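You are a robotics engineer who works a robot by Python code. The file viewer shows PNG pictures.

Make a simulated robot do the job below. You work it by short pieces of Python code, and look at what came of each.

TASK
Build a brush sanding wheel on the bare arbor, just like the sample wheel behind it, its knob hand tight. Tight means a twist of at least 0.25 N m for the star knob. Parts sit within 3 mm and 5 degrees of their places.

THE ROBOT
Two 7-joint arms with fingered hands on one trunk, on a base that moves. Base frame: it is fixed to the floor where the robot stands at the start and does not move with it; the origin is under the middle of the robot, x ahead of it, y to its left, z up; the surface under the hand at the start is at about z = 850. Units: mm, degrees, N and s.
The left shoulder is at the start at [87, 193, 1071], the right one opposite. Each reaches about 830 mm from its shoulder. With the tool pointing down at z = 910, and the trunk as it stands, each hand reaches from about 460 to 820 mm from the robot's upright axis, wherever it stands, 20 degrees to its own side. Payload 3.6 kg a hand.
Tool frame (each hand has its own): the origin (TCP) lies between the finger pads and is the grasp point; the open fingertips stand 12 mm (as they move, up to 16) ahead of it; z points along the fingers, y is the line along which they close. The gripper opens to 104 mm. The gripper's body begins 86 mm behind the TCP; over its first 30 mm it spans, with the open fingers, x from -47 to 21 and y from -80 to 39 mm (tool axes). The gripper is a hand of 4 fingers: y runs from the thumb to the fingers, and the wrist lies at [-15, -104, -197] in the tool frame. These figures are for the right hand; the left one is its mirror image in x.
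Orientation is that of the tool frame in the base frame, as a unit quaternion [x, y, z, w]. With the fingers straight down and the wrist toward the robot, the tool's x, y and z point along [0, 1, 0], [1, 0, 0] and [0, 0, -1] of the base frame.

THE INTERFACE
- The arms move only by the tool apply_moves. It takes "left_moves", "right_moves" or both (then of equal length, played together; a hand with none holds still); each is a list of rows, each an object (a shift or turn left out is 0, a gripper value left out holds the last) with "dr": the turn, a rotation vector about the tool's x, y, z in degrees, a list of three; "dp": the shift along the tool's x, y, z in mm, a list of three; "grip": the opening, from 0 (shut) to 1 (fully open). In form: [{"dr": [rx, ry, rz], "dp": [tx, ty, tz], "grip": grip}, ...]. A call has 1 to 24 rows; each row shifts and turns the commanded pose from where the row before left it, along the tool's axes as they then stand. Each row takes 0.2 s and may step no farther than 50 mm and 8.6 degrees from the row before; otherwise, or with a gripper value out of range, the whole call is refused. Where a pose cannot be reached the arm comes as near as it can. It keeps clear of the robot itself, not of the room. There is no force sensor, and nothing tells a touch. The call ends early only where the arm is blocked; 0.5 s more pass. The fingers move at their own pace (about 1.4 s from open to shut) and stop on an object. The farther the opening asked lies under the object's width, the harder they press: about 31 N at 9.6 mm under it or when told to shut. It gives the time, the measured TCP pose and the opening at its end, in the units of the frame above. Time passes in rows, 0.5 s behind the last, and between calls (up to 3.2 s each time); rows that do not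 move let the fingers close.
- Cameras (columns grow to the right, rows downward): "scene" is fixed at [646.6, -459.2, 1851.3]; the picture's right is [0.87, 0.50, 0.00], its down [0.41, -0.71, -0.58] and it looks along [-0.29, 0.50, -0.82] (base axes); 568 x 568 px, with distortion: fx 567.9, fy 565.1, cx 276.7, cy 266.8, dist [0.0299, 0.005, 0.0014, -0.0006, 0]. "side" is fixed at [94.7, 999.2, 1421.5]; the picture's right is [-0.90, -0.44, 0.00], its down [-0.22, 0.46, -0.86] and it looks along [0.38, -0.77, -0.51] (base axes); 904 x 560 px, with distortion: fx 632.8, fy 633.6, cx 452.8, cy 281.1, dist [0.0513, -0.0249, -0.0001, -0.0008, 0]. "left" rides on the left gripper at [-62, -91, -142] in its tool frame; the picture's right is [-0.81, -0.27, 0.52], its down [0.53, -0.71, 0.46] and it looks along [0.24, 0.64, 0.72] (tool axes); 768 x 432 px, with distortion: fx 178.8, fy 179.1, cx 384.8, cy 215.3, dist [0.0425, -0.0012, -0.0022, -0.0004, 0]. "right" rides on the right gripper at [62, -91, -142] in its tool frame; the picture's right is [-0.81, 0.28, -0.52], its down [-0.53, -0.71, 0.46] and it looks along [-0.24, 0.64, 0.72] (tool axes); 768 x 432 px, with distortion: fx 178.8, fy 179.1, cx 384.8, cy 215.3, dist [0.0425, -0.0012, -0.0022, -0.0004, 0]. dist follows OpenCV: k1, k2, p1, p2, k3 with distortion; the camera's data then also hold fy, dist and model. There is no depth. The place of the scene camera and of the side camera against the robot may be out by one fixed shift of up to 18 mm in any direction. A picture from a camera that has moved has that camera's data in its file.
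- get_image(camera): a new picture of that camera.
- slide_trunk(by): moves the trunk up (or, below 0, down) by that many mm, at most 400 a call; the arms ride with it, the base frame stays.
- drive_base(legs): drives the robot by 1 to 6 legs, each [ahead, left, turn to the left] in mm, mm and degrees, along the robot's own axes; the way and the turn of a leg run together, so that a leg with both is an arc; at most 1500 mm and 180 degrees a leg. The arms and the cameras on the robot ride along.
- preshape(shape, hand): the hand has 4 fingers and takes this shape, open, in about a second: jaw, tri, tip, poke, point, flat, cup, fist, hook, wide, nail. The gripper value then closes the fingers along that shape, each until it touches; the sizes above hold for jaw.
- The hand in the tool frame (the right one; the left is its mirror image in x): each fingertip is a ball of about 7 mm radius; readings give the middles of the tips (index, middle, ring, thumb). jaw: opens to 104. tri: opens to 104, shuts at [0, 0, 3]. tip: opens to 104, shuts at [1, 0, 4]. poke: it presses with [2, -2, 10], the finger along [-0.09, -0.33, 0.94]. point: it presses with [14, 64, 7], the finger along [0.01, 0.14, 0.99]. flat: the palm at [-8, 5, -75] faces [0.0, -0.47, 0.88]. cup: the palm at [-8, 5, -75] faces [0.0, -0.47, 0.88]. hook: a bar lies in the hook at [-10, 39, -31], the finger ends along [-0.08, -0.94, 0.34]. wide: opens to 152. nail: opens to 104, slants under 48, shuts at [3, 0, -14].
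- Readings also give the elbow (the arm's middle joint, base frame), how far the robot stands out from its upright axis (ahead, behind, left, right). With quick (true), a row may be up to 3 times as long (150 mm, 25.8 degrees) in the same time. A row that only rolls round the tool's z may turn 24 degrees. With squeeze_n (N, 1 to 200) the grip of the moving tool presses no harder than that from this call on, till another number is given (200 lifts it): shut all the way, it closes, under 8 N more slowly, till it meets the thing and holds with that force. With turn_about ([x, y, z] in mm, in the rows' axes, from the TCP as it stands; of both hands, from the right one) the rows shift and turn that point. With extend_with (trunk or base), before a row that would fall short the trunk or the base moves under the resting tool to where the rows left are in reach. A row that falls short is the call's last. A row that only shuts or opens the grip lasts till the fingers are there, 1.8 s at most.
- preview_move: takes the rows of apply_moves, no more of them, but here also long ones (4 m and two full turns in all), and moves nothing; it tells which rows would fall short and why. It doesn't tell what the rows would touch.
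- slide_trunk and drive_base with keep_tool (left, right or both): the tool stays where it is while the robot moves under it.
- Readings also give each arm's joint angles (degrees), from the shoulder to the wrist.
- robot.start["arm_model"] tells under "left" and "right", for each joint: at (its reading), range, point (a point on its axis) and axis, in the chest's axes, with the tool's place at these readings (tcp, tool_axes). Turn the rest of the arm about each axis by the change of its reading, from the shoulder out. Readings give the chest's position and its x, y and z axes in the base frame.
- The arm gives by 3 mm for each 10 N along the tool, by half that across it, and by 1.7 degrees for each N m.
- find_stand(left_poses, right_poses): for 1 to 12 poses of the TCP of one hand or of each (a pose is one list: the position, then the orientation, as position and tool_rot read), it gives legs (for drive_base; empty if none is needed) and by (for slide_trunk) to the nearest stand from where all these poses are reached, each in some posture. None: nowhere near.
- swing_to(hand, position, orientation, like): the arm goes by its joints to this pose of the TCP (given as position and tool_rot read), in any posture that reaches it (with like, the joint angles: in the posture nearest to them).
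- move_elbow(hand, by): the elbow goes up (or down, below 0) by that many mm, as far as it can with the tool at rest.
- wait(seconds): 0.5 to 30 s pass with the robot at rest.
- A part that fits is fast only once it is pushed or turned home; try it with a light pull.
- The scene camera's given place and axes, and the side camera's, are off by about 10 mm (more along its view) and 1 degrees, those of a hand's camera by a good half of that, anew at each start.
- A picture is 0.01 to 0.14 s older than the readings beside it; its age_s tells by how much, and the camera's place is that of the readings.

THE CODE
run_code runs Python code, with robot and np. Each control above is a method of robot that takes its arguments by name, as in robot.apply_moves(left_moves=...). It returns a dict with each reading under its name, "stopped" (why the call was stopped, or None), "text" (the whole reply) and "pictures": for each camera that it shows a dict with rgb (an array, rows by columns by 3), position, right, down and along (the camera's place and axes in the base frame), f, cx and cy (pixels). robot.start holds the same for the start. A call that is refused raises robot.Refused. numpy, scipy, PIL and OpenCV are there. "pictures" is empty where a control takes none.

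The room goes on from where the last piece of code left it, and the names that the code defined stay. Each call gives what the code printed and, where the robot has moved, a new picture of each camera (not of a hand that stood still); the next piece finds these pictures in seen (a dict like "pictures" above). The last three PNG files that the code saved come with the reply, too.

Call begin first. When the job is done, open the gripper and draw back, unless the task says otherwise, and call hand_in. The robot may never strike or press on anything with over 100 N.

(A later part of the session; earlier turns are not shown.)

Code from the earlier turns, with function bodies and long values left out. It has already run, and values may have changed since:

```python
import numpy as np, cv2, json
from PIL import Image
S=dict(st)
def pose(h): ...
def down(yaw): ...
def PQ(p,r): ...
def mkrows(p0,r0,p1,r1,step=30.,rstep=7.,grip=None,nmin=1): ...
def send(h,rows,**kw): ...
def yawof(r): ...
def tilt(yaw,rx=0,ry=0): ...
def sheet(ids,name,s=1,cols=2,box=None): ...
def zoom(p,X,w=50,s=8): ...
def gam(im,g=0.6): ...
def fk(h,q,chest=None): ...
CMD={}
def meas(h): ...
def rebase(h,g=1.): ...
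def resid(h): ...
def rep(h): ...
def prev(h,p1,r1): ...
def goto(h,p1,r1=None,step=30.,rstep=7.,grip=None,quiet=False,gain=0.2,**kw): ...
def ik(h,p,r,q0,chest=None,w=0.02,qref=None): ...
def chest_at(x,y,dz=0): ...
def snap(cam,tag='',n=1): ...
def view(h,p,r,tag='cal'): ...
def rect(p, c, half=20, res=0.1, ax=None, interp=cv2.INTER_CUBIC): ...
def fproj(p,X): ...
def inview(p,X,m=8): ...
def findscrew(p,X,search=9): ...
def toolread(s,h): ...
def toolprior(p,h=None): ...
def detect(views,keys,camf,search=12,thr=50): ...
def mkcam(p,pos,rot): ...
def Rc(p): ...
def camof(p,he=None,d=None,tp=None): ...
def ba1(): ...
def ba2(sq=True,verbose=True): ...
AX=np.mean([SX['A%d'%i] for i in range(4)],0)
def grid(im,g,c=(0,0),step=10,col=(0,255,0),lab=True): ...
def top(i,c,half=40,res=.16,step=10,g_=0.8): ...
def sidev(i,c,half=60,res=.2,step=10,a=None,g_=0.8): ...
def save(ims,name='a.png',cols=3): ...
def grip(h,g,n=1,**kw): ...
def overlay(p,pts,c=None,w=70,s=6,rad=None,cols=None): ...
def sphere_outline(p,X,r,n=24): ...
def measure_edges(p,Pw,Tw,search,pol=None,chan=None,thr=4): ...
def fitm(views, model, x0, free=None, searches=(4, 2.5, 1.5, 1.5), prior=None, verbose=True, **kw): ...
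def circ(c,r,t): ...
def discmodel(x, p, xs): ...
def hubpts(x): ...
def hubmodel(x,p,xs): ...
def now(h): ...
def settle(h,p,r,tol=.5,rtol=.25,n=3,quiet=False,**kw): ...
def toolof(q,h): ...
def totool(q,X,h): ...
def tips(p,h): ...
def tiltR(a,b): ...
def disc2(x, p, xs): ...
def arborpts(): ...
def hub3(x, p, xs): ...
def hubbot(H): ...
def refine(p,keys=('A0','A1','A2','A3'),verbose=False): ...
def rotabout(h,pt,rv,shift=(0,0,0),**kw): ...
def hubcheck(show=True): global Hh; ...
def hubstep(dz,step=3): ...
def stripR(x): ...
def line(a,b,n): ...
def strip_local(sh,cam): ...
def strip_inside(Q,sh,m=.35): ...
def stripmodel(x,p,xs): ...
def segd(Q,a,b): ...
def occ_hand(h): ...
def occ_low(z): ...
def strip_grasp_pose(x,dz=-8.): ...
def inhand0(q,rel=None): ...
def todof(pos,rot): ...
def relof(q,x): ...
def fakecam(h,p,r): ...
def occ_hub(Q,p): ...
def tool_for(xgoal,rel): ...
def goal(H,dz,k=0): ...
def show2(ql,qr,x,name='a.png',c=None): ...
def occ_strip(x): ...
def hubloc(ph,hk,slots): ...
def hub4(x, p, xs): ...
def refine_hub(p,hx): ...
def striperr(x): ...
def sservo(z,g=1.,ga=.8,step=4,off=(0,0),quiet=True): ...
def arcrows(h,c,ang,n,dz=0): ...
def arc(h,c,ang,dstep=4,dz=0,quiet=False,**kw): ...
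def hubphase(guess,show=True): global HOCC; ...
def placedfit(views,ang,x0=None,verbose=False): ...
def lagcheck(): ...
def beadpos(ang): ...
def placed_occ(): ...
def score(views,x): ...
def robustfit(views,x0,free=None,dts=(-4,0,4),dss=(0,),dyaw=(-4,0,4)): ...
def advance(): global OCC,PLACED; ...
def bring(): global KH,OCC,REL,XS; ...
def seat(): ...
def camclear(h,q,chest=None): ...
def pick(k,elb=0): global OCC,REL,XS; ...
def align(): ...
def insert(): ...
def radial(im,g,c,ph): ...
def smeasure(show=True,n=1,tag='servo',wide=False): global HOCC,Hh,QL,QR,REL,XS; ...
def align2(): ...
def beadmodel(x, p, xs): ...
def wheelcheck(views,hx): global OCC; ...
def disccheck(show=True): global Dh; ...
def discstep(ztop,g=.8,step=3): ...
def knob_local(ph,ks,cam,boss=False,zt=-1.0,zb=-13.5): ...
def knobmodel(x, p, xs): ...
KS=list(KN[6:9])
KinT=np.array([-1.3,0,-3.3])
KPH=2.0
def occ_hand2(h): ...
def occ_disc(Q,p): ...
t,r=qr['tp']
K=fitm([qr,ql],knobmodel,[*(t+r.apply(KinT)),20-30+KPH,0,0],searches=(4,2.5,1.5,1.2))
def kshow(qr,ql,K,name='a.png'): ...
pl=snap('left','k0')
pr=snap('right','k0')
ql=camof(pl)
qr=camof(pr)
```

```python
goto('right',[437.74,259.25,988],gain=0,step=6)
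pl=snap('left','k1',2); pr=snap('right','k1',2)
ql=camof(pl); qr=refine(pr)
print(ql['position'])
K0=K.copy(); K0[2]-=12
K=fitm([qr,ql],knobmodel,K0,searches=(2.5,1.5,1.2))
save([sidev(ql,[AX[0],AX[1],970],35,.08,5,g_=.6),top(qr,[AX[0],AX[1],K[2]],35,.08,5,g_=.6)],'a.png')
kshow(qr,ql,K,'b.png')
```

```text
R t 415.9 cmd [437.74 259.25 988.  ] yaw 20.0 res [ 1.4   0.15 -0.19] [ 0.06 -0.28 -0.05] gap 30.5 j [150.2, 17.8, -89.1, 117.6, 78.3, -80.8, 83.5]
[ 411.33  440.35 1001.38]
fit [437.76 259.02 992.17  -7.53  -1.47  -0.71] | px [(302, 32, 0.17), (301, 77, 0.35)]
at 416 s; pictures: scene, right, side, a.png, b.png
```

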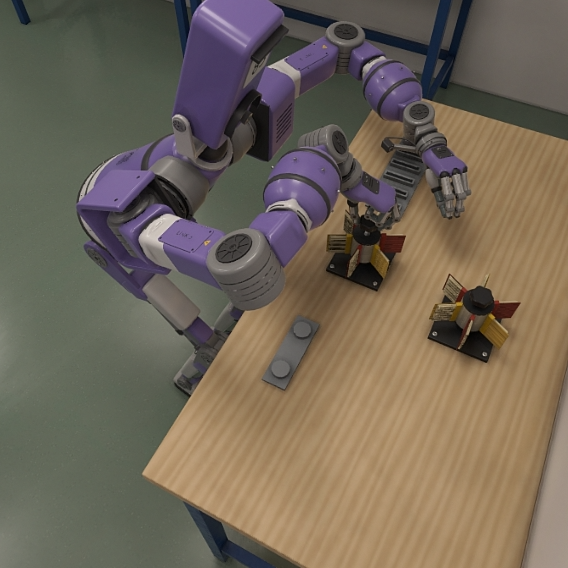

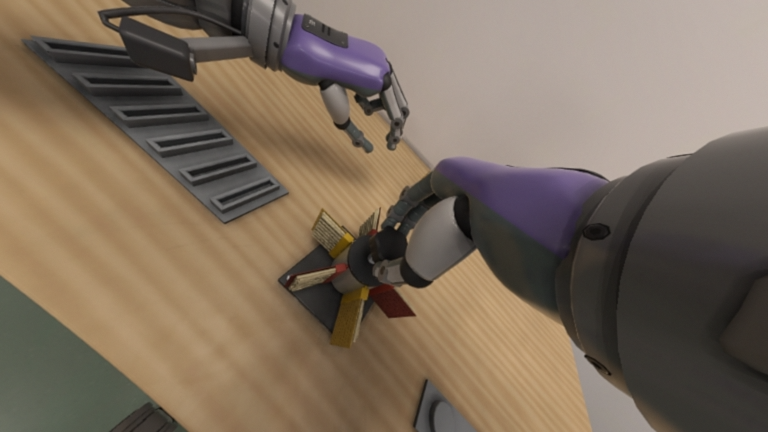

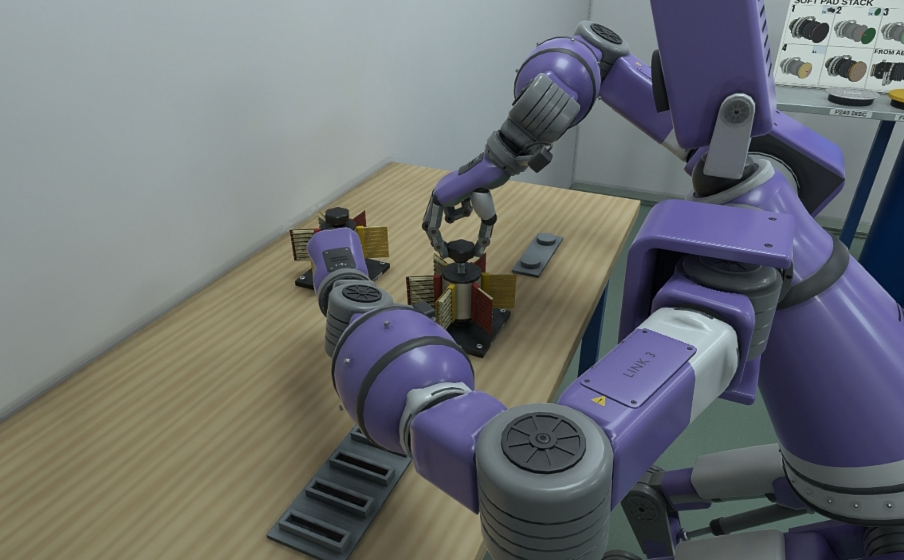

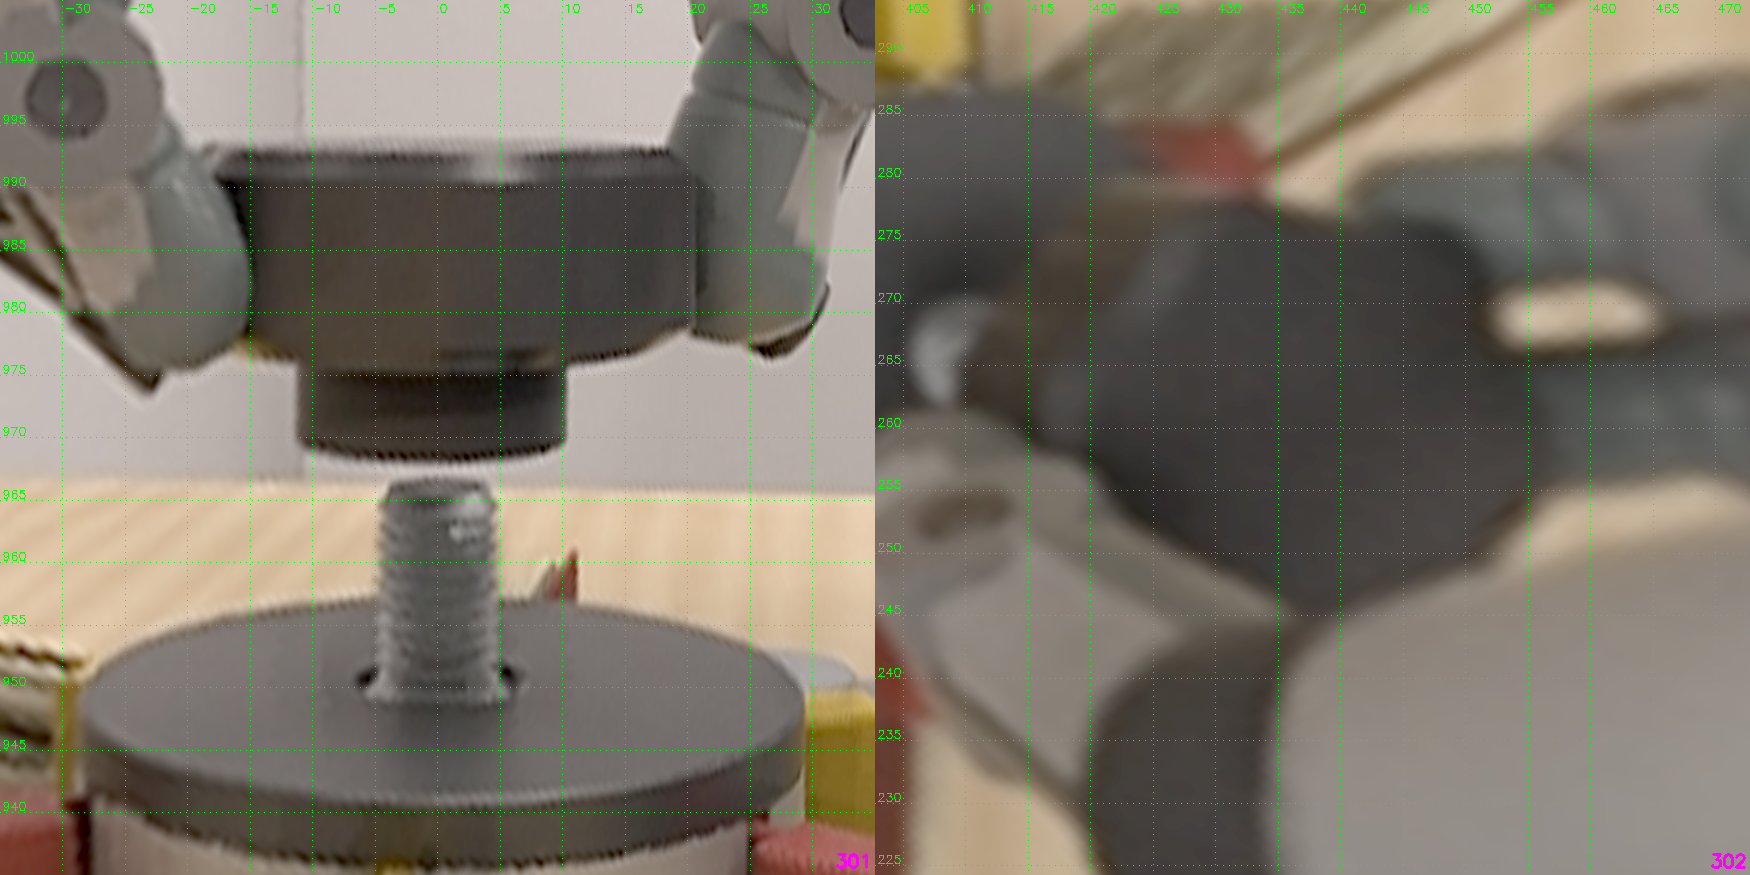

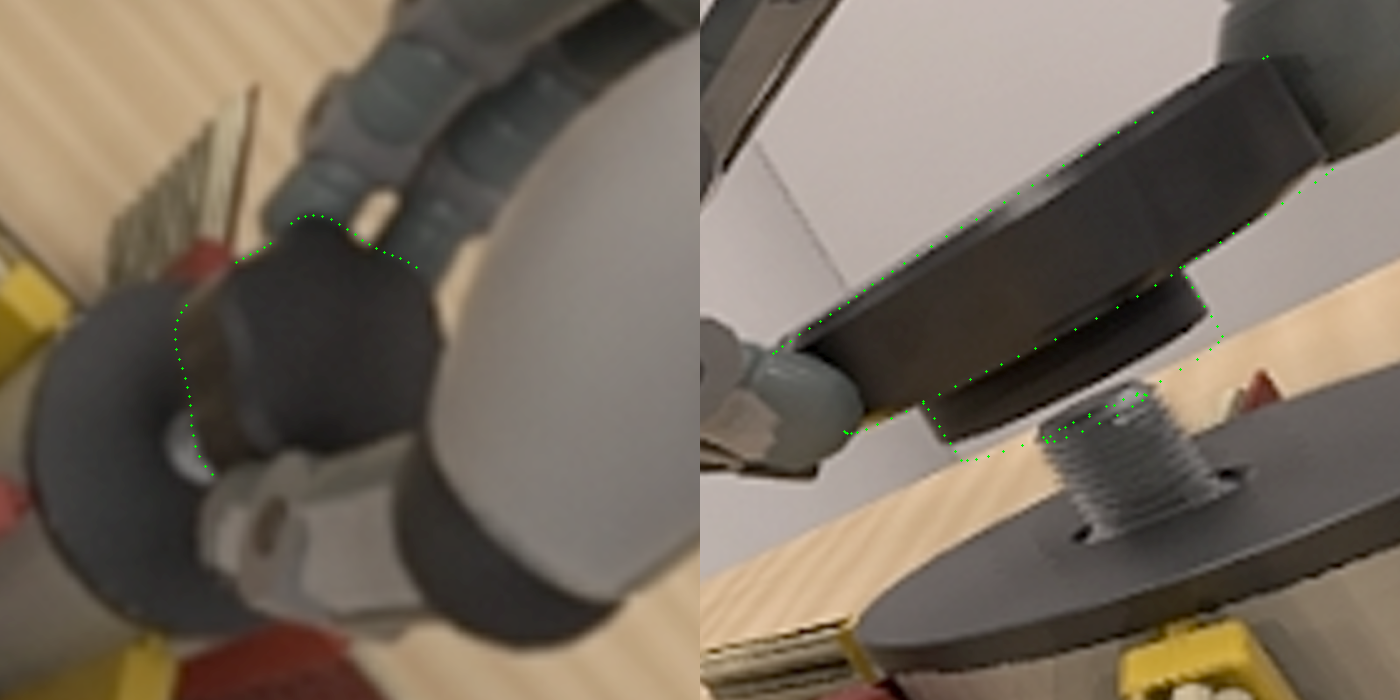

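```python
t,r=now('right'); print('tool',t, 'knob in tool',r.inv().apply(K[:3]-t))
arc('right',AX,90,dstep=6)
pl=snap('left','k2',2); pr=snap('right','k2',2)
ql2=camof(pl); qr2=refine(pr,verbose=True)
t,r=now('right'); print('tool',t,toolof(qr2,'right')[0])
K0=K.copy(); K0[3]+=90; K0[4],K0[5]=0.7,-1.4
K2=fitm([qr2,ql2],knobmodel,K0,searches=(2.5,1.5,1.2))
save([sidev(ql2,[AX[0],AX[1],970],35,.08,5,g_=.6),top(qr2,[AX[0],AX[1],K[2]],35,.08,5,g_=.6)],'a.png')
kshow(qr2,ql2,K2,'b.png')
```

```text
tool [439.14 259.4  987.81] knob in tool [ 0.12 -1.4  -4.37]
R t 419.3 cmd [437.75 259.25 988.  ] yaw 110.0 res [ 0.02  0.38 -0.46] [ 0.36  0.07 -0.11] gap 30.5 j [128.9, 19.7, -72.4, 93.5, 115.9, -77.3, -33.5]
refine 304 ['A0', 'A1'] [-0.46  0.24 -0.04  0.01  0.02  0.  ]
tool [437.76 259.63 987.54] [438.17 259.93 987.35]
fit [439.51 258.72 993.21  84.96  -2.8    2.83] | px [(304, 38, 0.21), (303, 43, 0.36)]
at 419 s; pictures: scene, right, side, a.png, b.png
```

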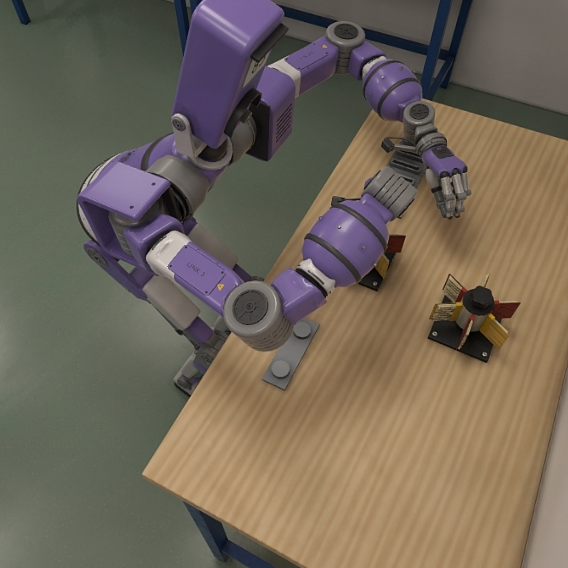

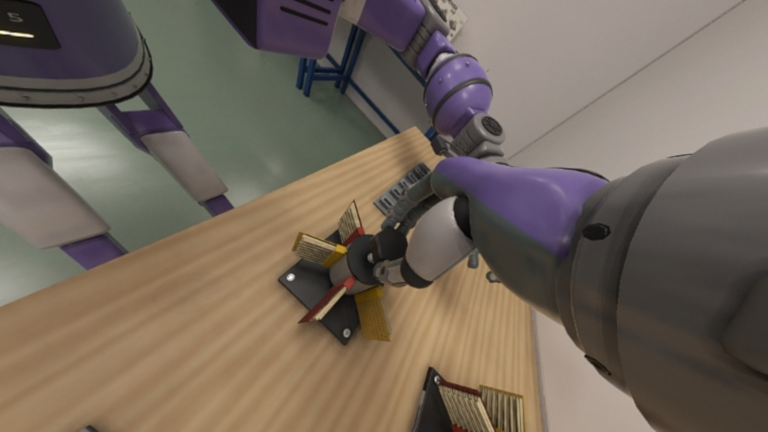

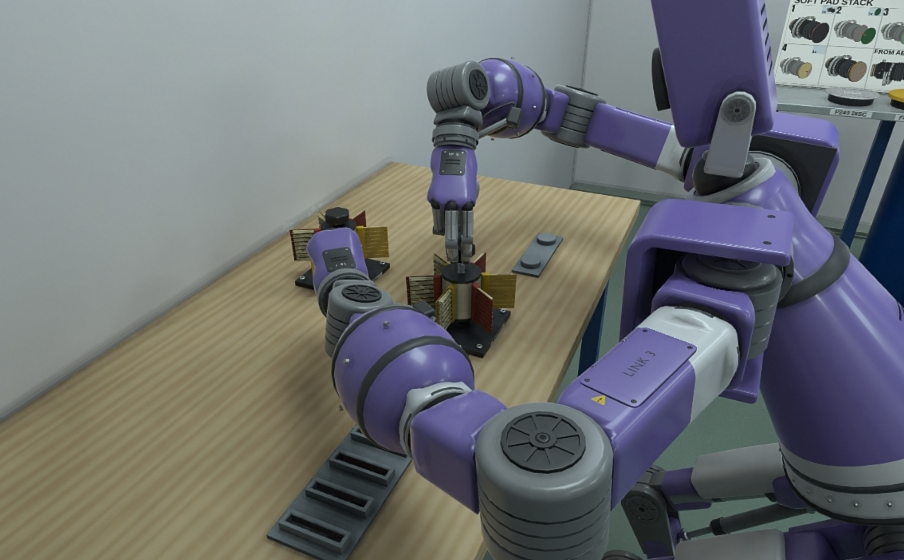

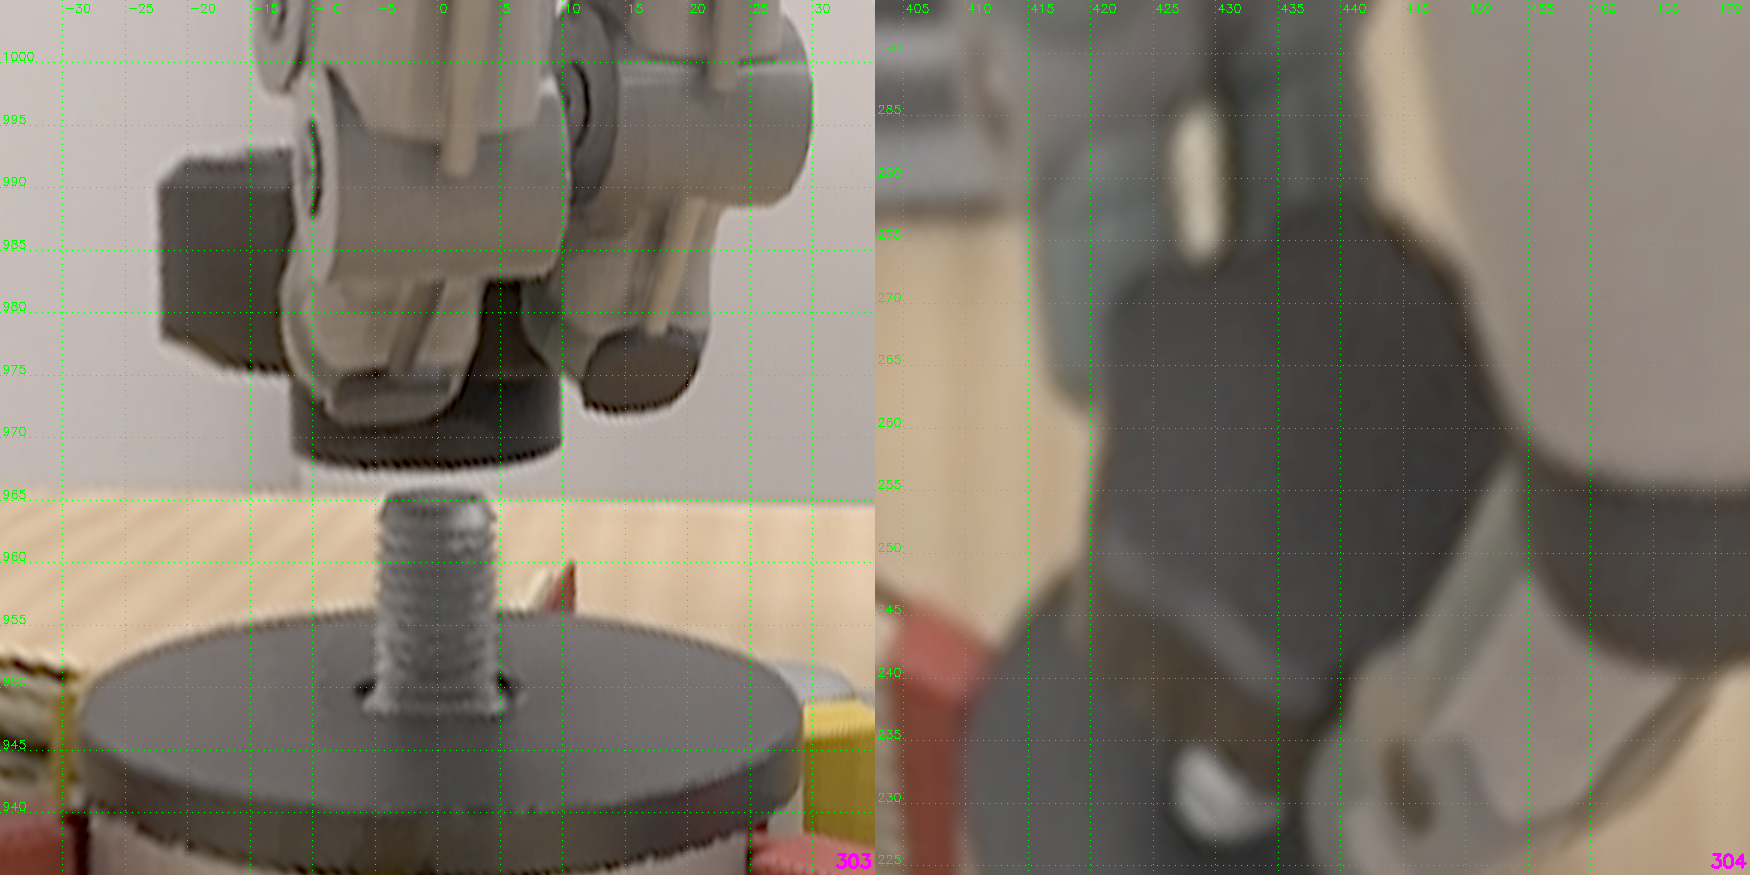

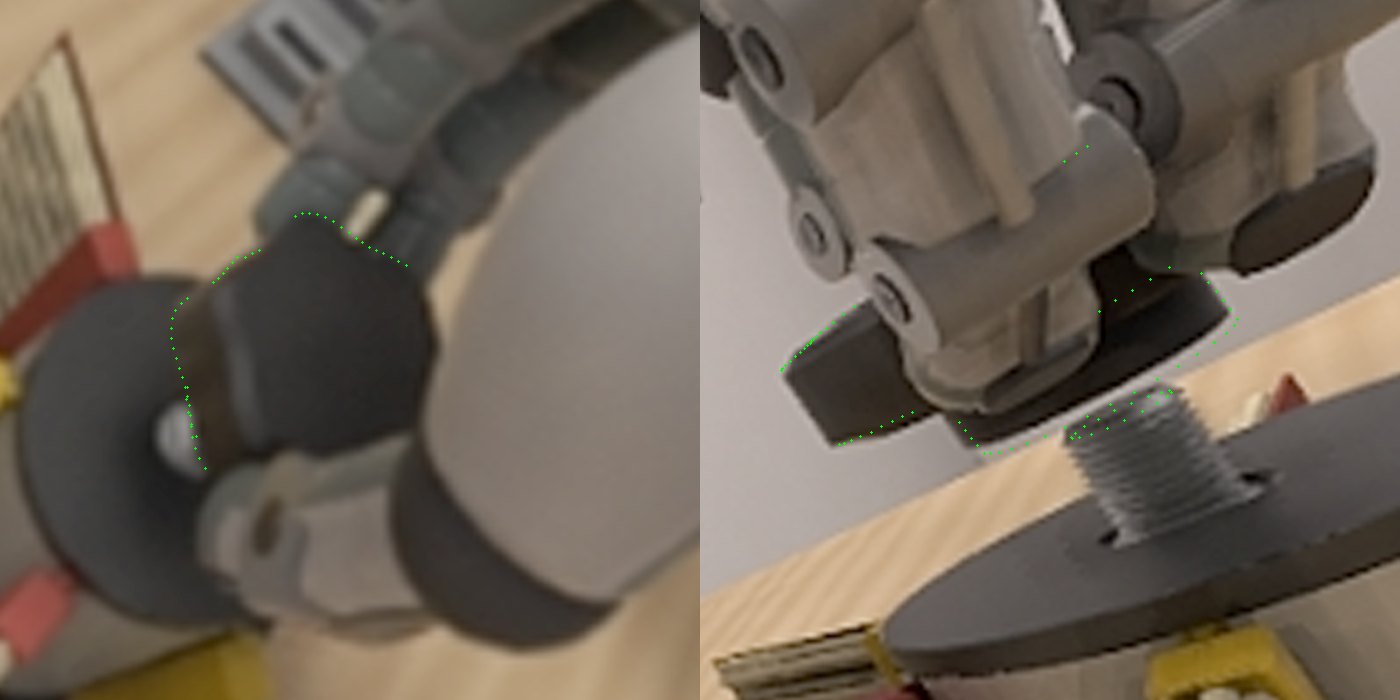

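```python
def kview(tag='k',half=30,zc=968):
    pl=snap('left',tag,2); q=camof(pl); t,r=now('right')
    im=sidev(q,[AX[0],AX[1],zc],half,.1,5,g_=.6)
    y=r.apply([0,1,0]); cv2.putText(im,'z%.1f y%.0f'%(t[2],np.degrees(np.arctan2(y[1],y[0]))),(40,590),0,.7,(255,255,0),2)
    return im
ims=[]
goto('right',[437.0,259.4,985],gain=0,step=3); ims.append(kview())
goto('right',[437.0,259.4,983],gain=0,step=2); ims.append(kview())
goto('right',[437.0,259.4,981.5],gain=0,step=2); ims.append(kview())
save(ims)
```

```text
R t 420.2 cmd [437.  259.4 985. ] yaw 110.0 res [ 0.45  0.3  -1.81] [-0.1  -0.22 -0.08] gap 30.9 j [128.7, 19.6, -72.8, 93.8, 115.3, -77.2, -33.4]
R t 420.6 cmd [437.  259.4 983. ] yaw 110.0 res [ 1.15  0.6  -1.28] [-0.12 -0.21 -0.12] gap 30.9 j [128.6, 19.6, -72.9, 93.9, 115.2, -77.1, -33.4]
R t 421.1 cmd [437.  259.4 981.5] yaw 110.0 res [ 0.94  0.83 -1.27] [-0.1  -0.22 -0.19] gap 30.9 j [128.4, 19.7, -73.0, 94.0, 115.0, -76.9, -33.4]
at 421 s; pictures: scene, right, side, a.png
```

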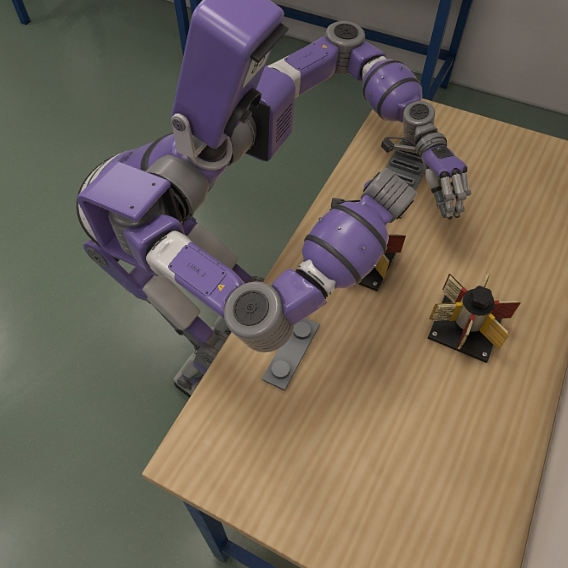

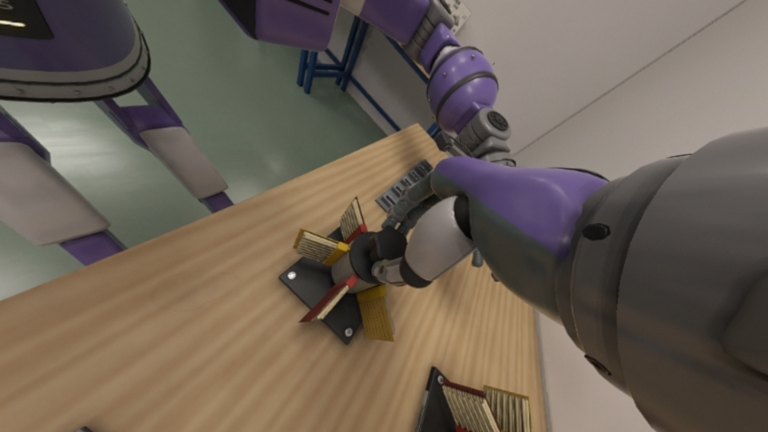

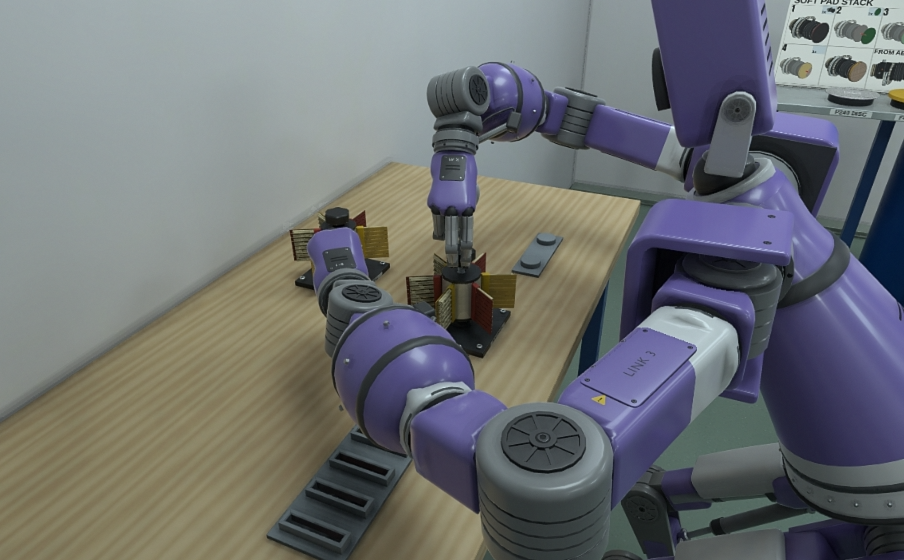

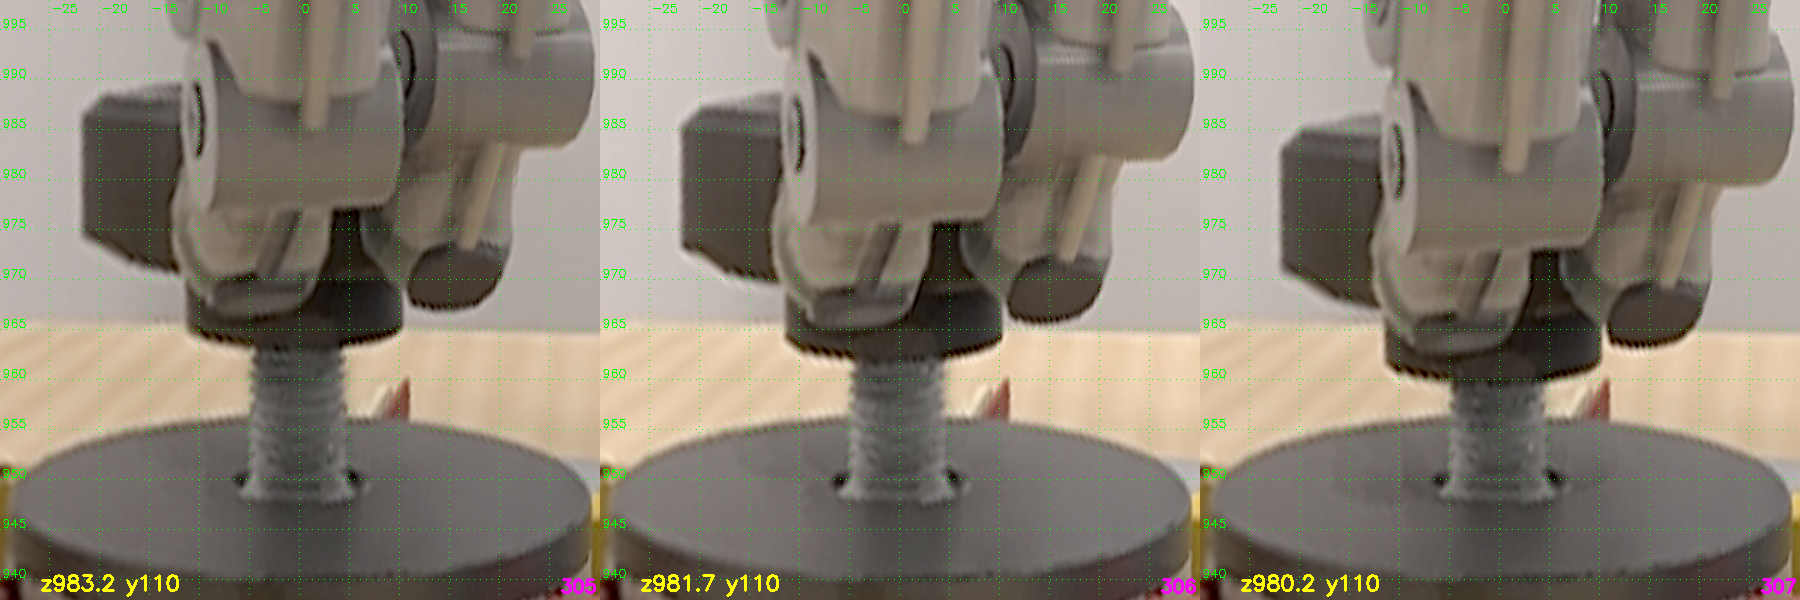

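```python
ims=[]
for z in (980,978.5,977):
    goto('right',[436.8,259.2,z],gain=0,step=2); ims.append(kview())
save(ims)
```

```text
R t 421.6 cmd [436.8 259.2 980. ] yaw 110.0 res [ 1.53  0.7  -0.93] [-0.07 -0.23 -0.18] gap 30.9 j [128.3, 19.7, -73.0, 94.1, 114.9, -76.8, -33.4]
R t 422.0 cmd [436.8 259.2 978.5] yaw 110.0 res [ 1.18 -0.1  -0.69] [-0.03 -0.16 -0.2 ] gap 30.9 j [128.1, 19.9, -73.0, 94.2, 114.8, -76.8, -33.5]
R t 422.5 cmd [436.8 259.2 977. ] yaw 110.0 res [ 0.75  0.16 -1.44] [-0.07 -0.24 -0.18] gap 30.9 j [127.9, 19.9, -73.1, 94.4, 114.6, -76.6, -33.5]
at 423 s; pictures: scene, right, side, a.png
```

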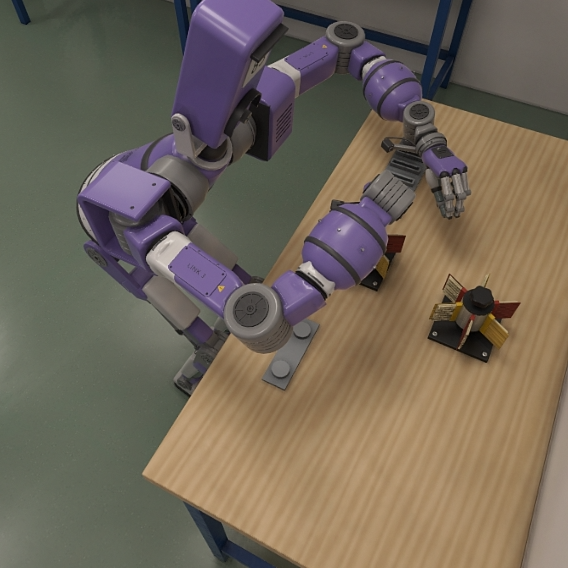

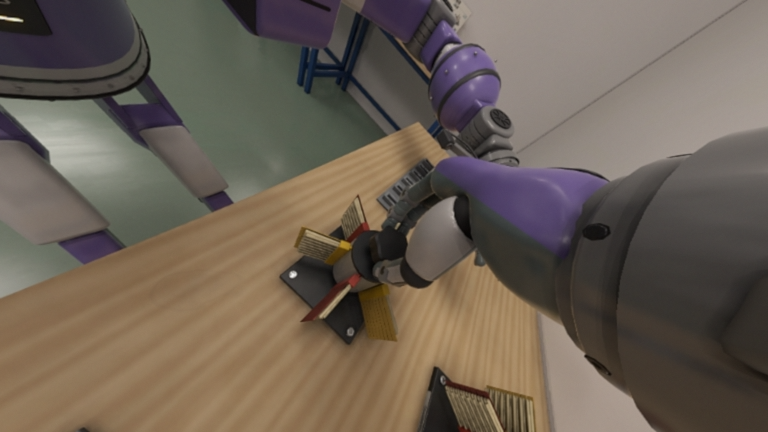

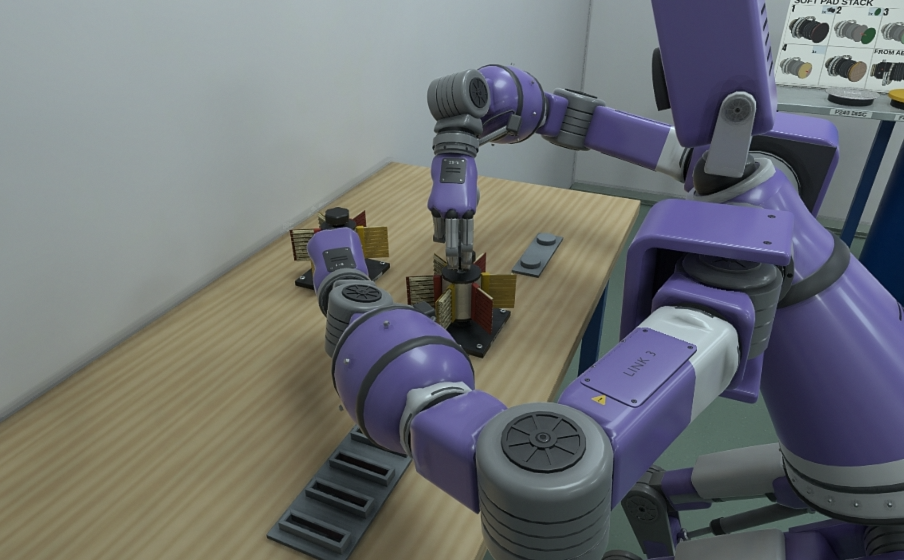

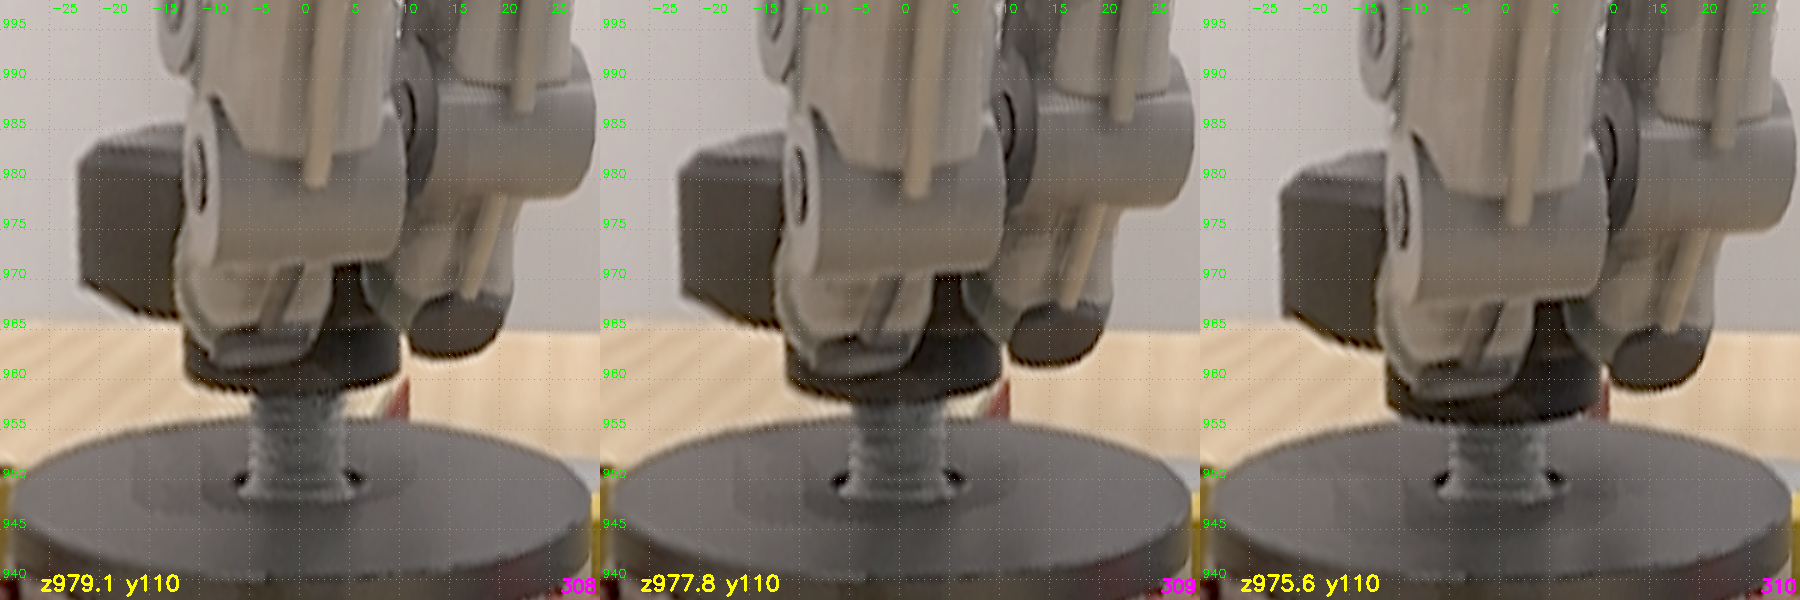

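```python
ims=[]
for z in (975.5,974,972.5):
    goto('right',[436.8,259.2,z],gain=0,step=2); ims.append(kview())
save(ims)
```

```text
R t 423.3 cmd [436.8 259.2 975.5] yaw 110.0 res [ 0.08  0.4  -1.63] [-0.08 -0.24 -0.19] gap 30.9 j [127.7, 20.0, -73.2, 94.7, 114.4, -76.4, -33.4]
R t 423.6 cmd [436.8 259.2 974. ] yaw 110.0 res [ 0.02  0.61 -0.46] [-0.01 -0.15 -0.15] gap 30.9 j [127.6, 19.9, -73.2, 94.6, 114.4, -76.4, -33.5]
R t 424.3 cmd [436.8 259.2 972.5] yaw 110.0 res [-0.14  0.58  0.86] [ 0.03 -0.28 -0.21] gap 31.0 j [128.3, 20.2, -74.0, 94.8, 115.0, -75.7, -33.6]
at 424 s; pictures: scene, side, a.png
```

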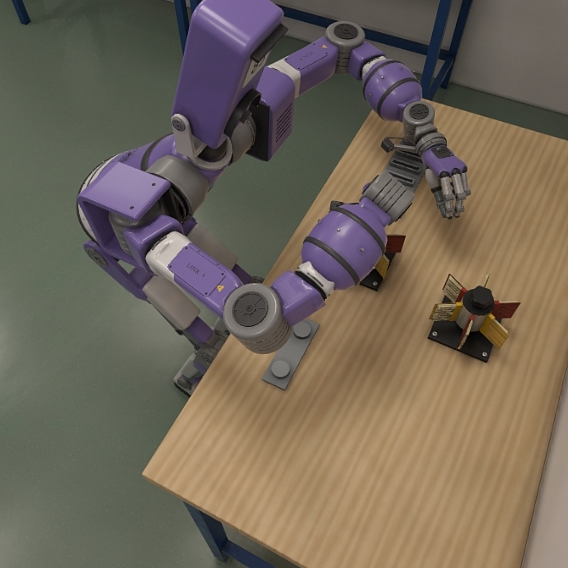

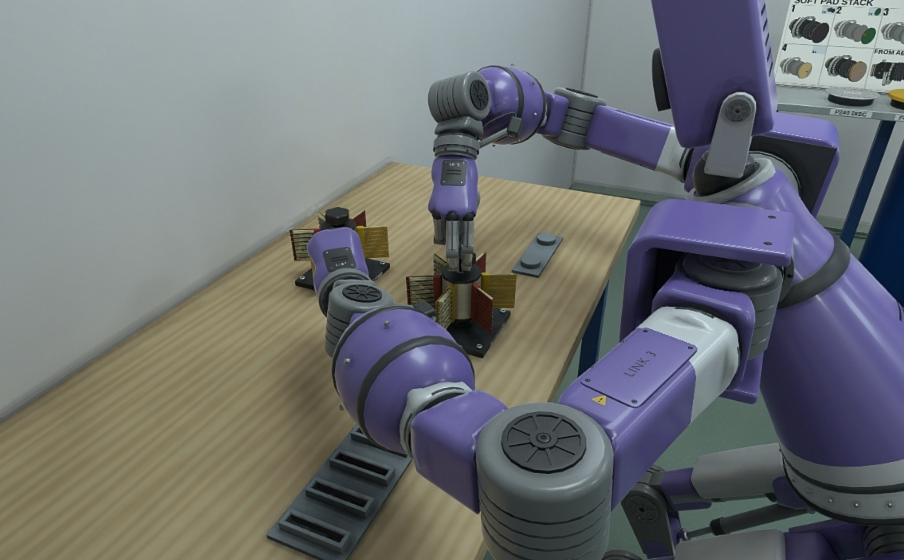

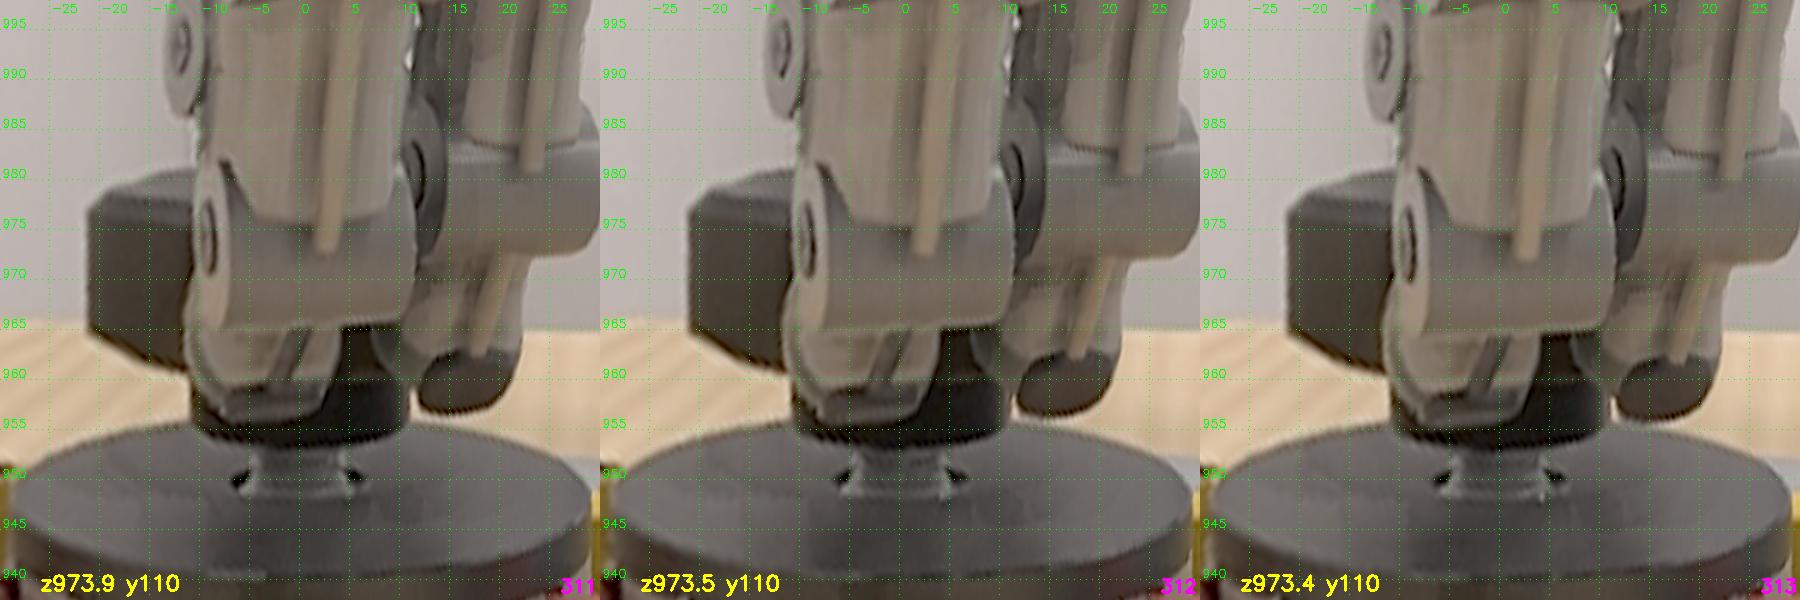

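```python
ims=[]
CMD['right']=(CMD['right'][0].copy(),CMD['right'][1])
for k in range(3):
    arc('right',AX,-40,dstep=5,dz=-0.15); ims.append(kview())
save(ims)
```

```text
R t 426.3 cmd [436.99 259.82 972.35] yaw 70.0 res [-0.37  0.9   1.42] [ 0.08 -0.28 -0.15] gap 30.4 j [137.3, 26.6, -82.8, 112.2, 93.2, -62.1, 19.6]
R t 428.3 cmd [437.53 260.17 972.2 ] yaw 30.0 res [1.13 1.11 0.91] [ 0.25 -0.2  -0.39] gap 30.3 j [146.4, 20.5, -88.5, 119.0, 76.4, -75.7, 74.0]
R t 430.2 cmd [438.17 260.1  972.05] yaw -10.0 res [2.19 1.15 0.77] [ 0.29 -0.46 -0.31] gap 30.9 j [152.3, 7.2, -92.4, 112.0, 81.4, -96.0, 113.5]
at 430 s; pictures: scene, right, side, a.png
```

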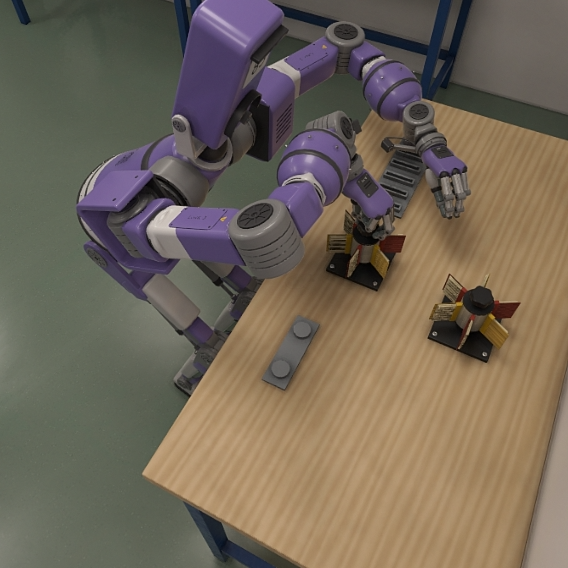

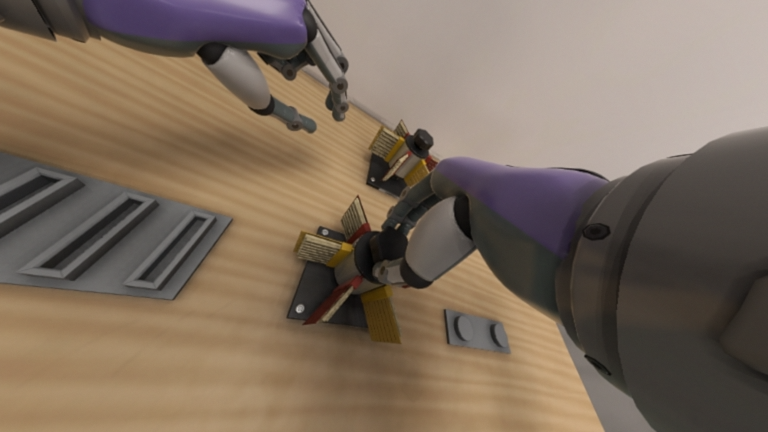

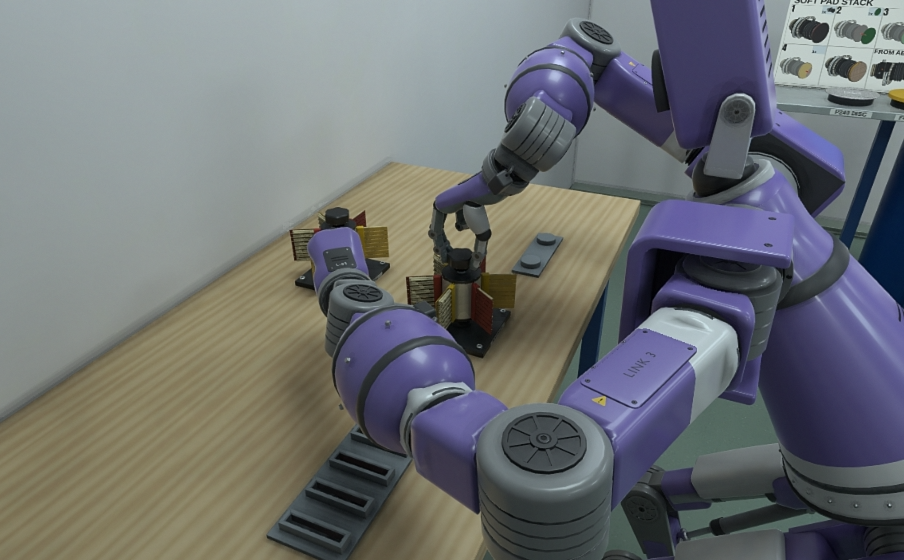

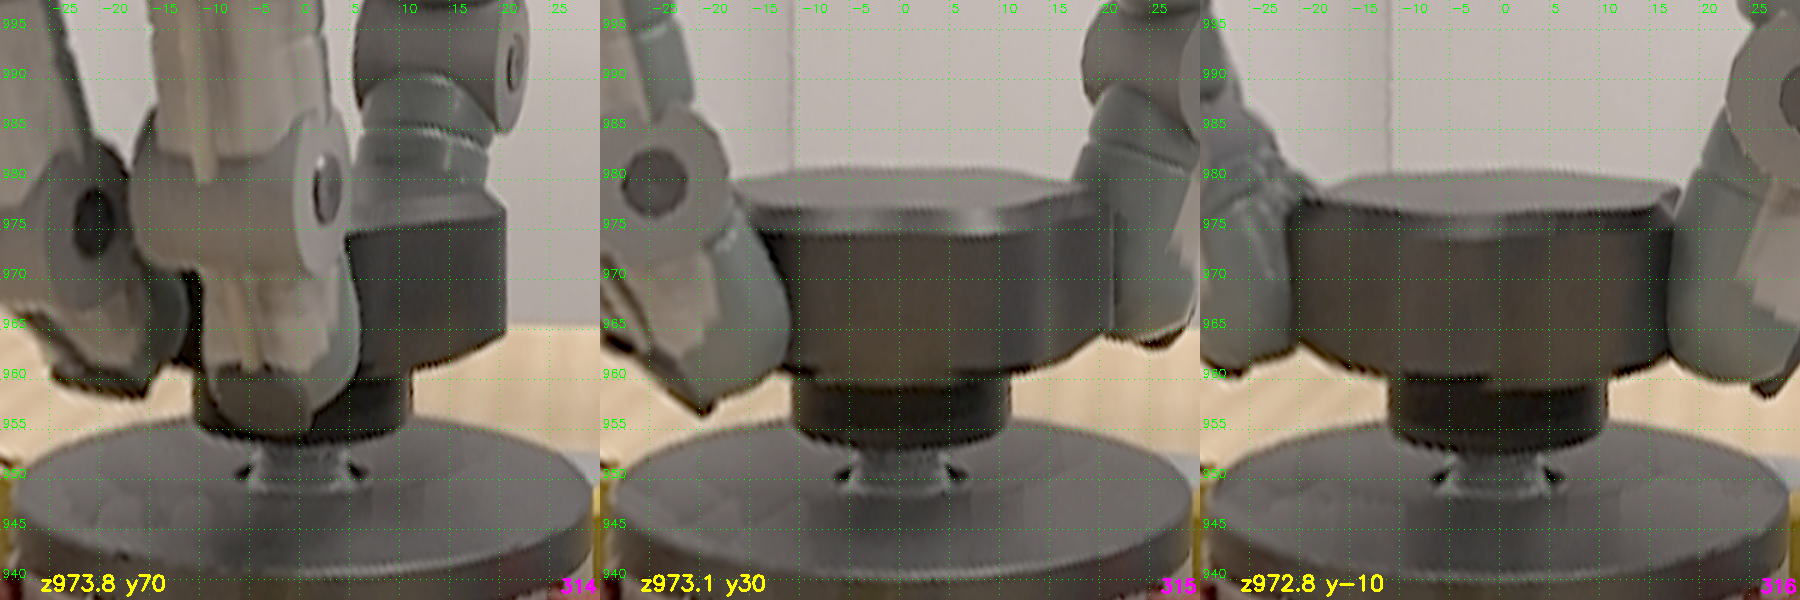

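```python
def kpos(yaw,z):
    r=down(yaw); off=r.apply([-0.4,-0.9,0])[:2]; u=(110-yaw)/120
    err=np.array([0.5,0.5])*(1-u)+np.array([1.6,0.9])*u
    return np.r_[np.array(AX[:2])-off-err,z],r
def yawof(r): y=r.apply([0,1,0]); return np.degrees(np.arctan2(y[1],y[0]))
def kturn(y1,z1,dstep=6,quiet=False,**kw):
    p,r=CMD['right']; y0=yawof(r); z0=p[2]; n=max(1,int(np.ceil(abs(y1-y0)/dstep))); rows=[]
    d0=p-kpos(y0,z0)[0]
    for i in range(1,n+1):
        u=i/n; p1,r1=kpos(y0+(y1-y0)*u,z0+(z1-z0)*u); p1=p1+d0*(1-u)
        rows.append({'dp':[float(v) for v in r.inv().apply(p1-p)],'dr':[float(v) for v in (r.inv()*r1).as_rotvec(degrees=True)]}); p,r=p1,r1
    res=send('right',rows,**kw); CMD['right']=(p,r)
    if not quiet: rep('right')
    if res.get('stopped') or 'short' in res['text']: print(res['text'][:400]); rebase('right'); return False
    return True
ims=[]
goto('right',kpos(-10,972.8)[0],gain=0)
grip('right',0.56); ims.append(kview())
kturn(50,973.5,dstep=7); ims.append(kview())
kturn(110,973.5,dstep=7); ims.append(kview())
save(ims)
```

```text
R t 430.6 cmd [437.1  258.59 972.8 ] yaw -10.0 res [3.   1.89 0.23] [ 0.22 -0.38 -0.34] gap 30.9 j [152.4, 7.3, -92.4, 112.2, 81.5, -96.1, 113.5]
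gap 58.8 tips [[8.0, 36.9, 3.9], [-8.8, 35.5, 2.3], [-24.7, -7.5, -55.8], [-0.3, -38.1, 2.1]]
R t 434.4 cmd [436.97 259.5  973.5 ] yaw 50.0 res [1.58 1.56 0.73] [-0.14 -0.22 -0.17] gap 59.2 j [142.6, 24.9, -86.2, 117.1, 82.4, -66.5, 48.4]
R t 436.8 cmd [436.56 259.46 973.5 ] yaw 110.0 res [0.03 1.64 0.54] [ 0.07  0.13 -0.06] gap 59.2 j [128.6, 20.0, -74.6, 94.3, 115.7, -75.4, -34.1]
at 437 s; pictures: scene, right, side, a.png
```

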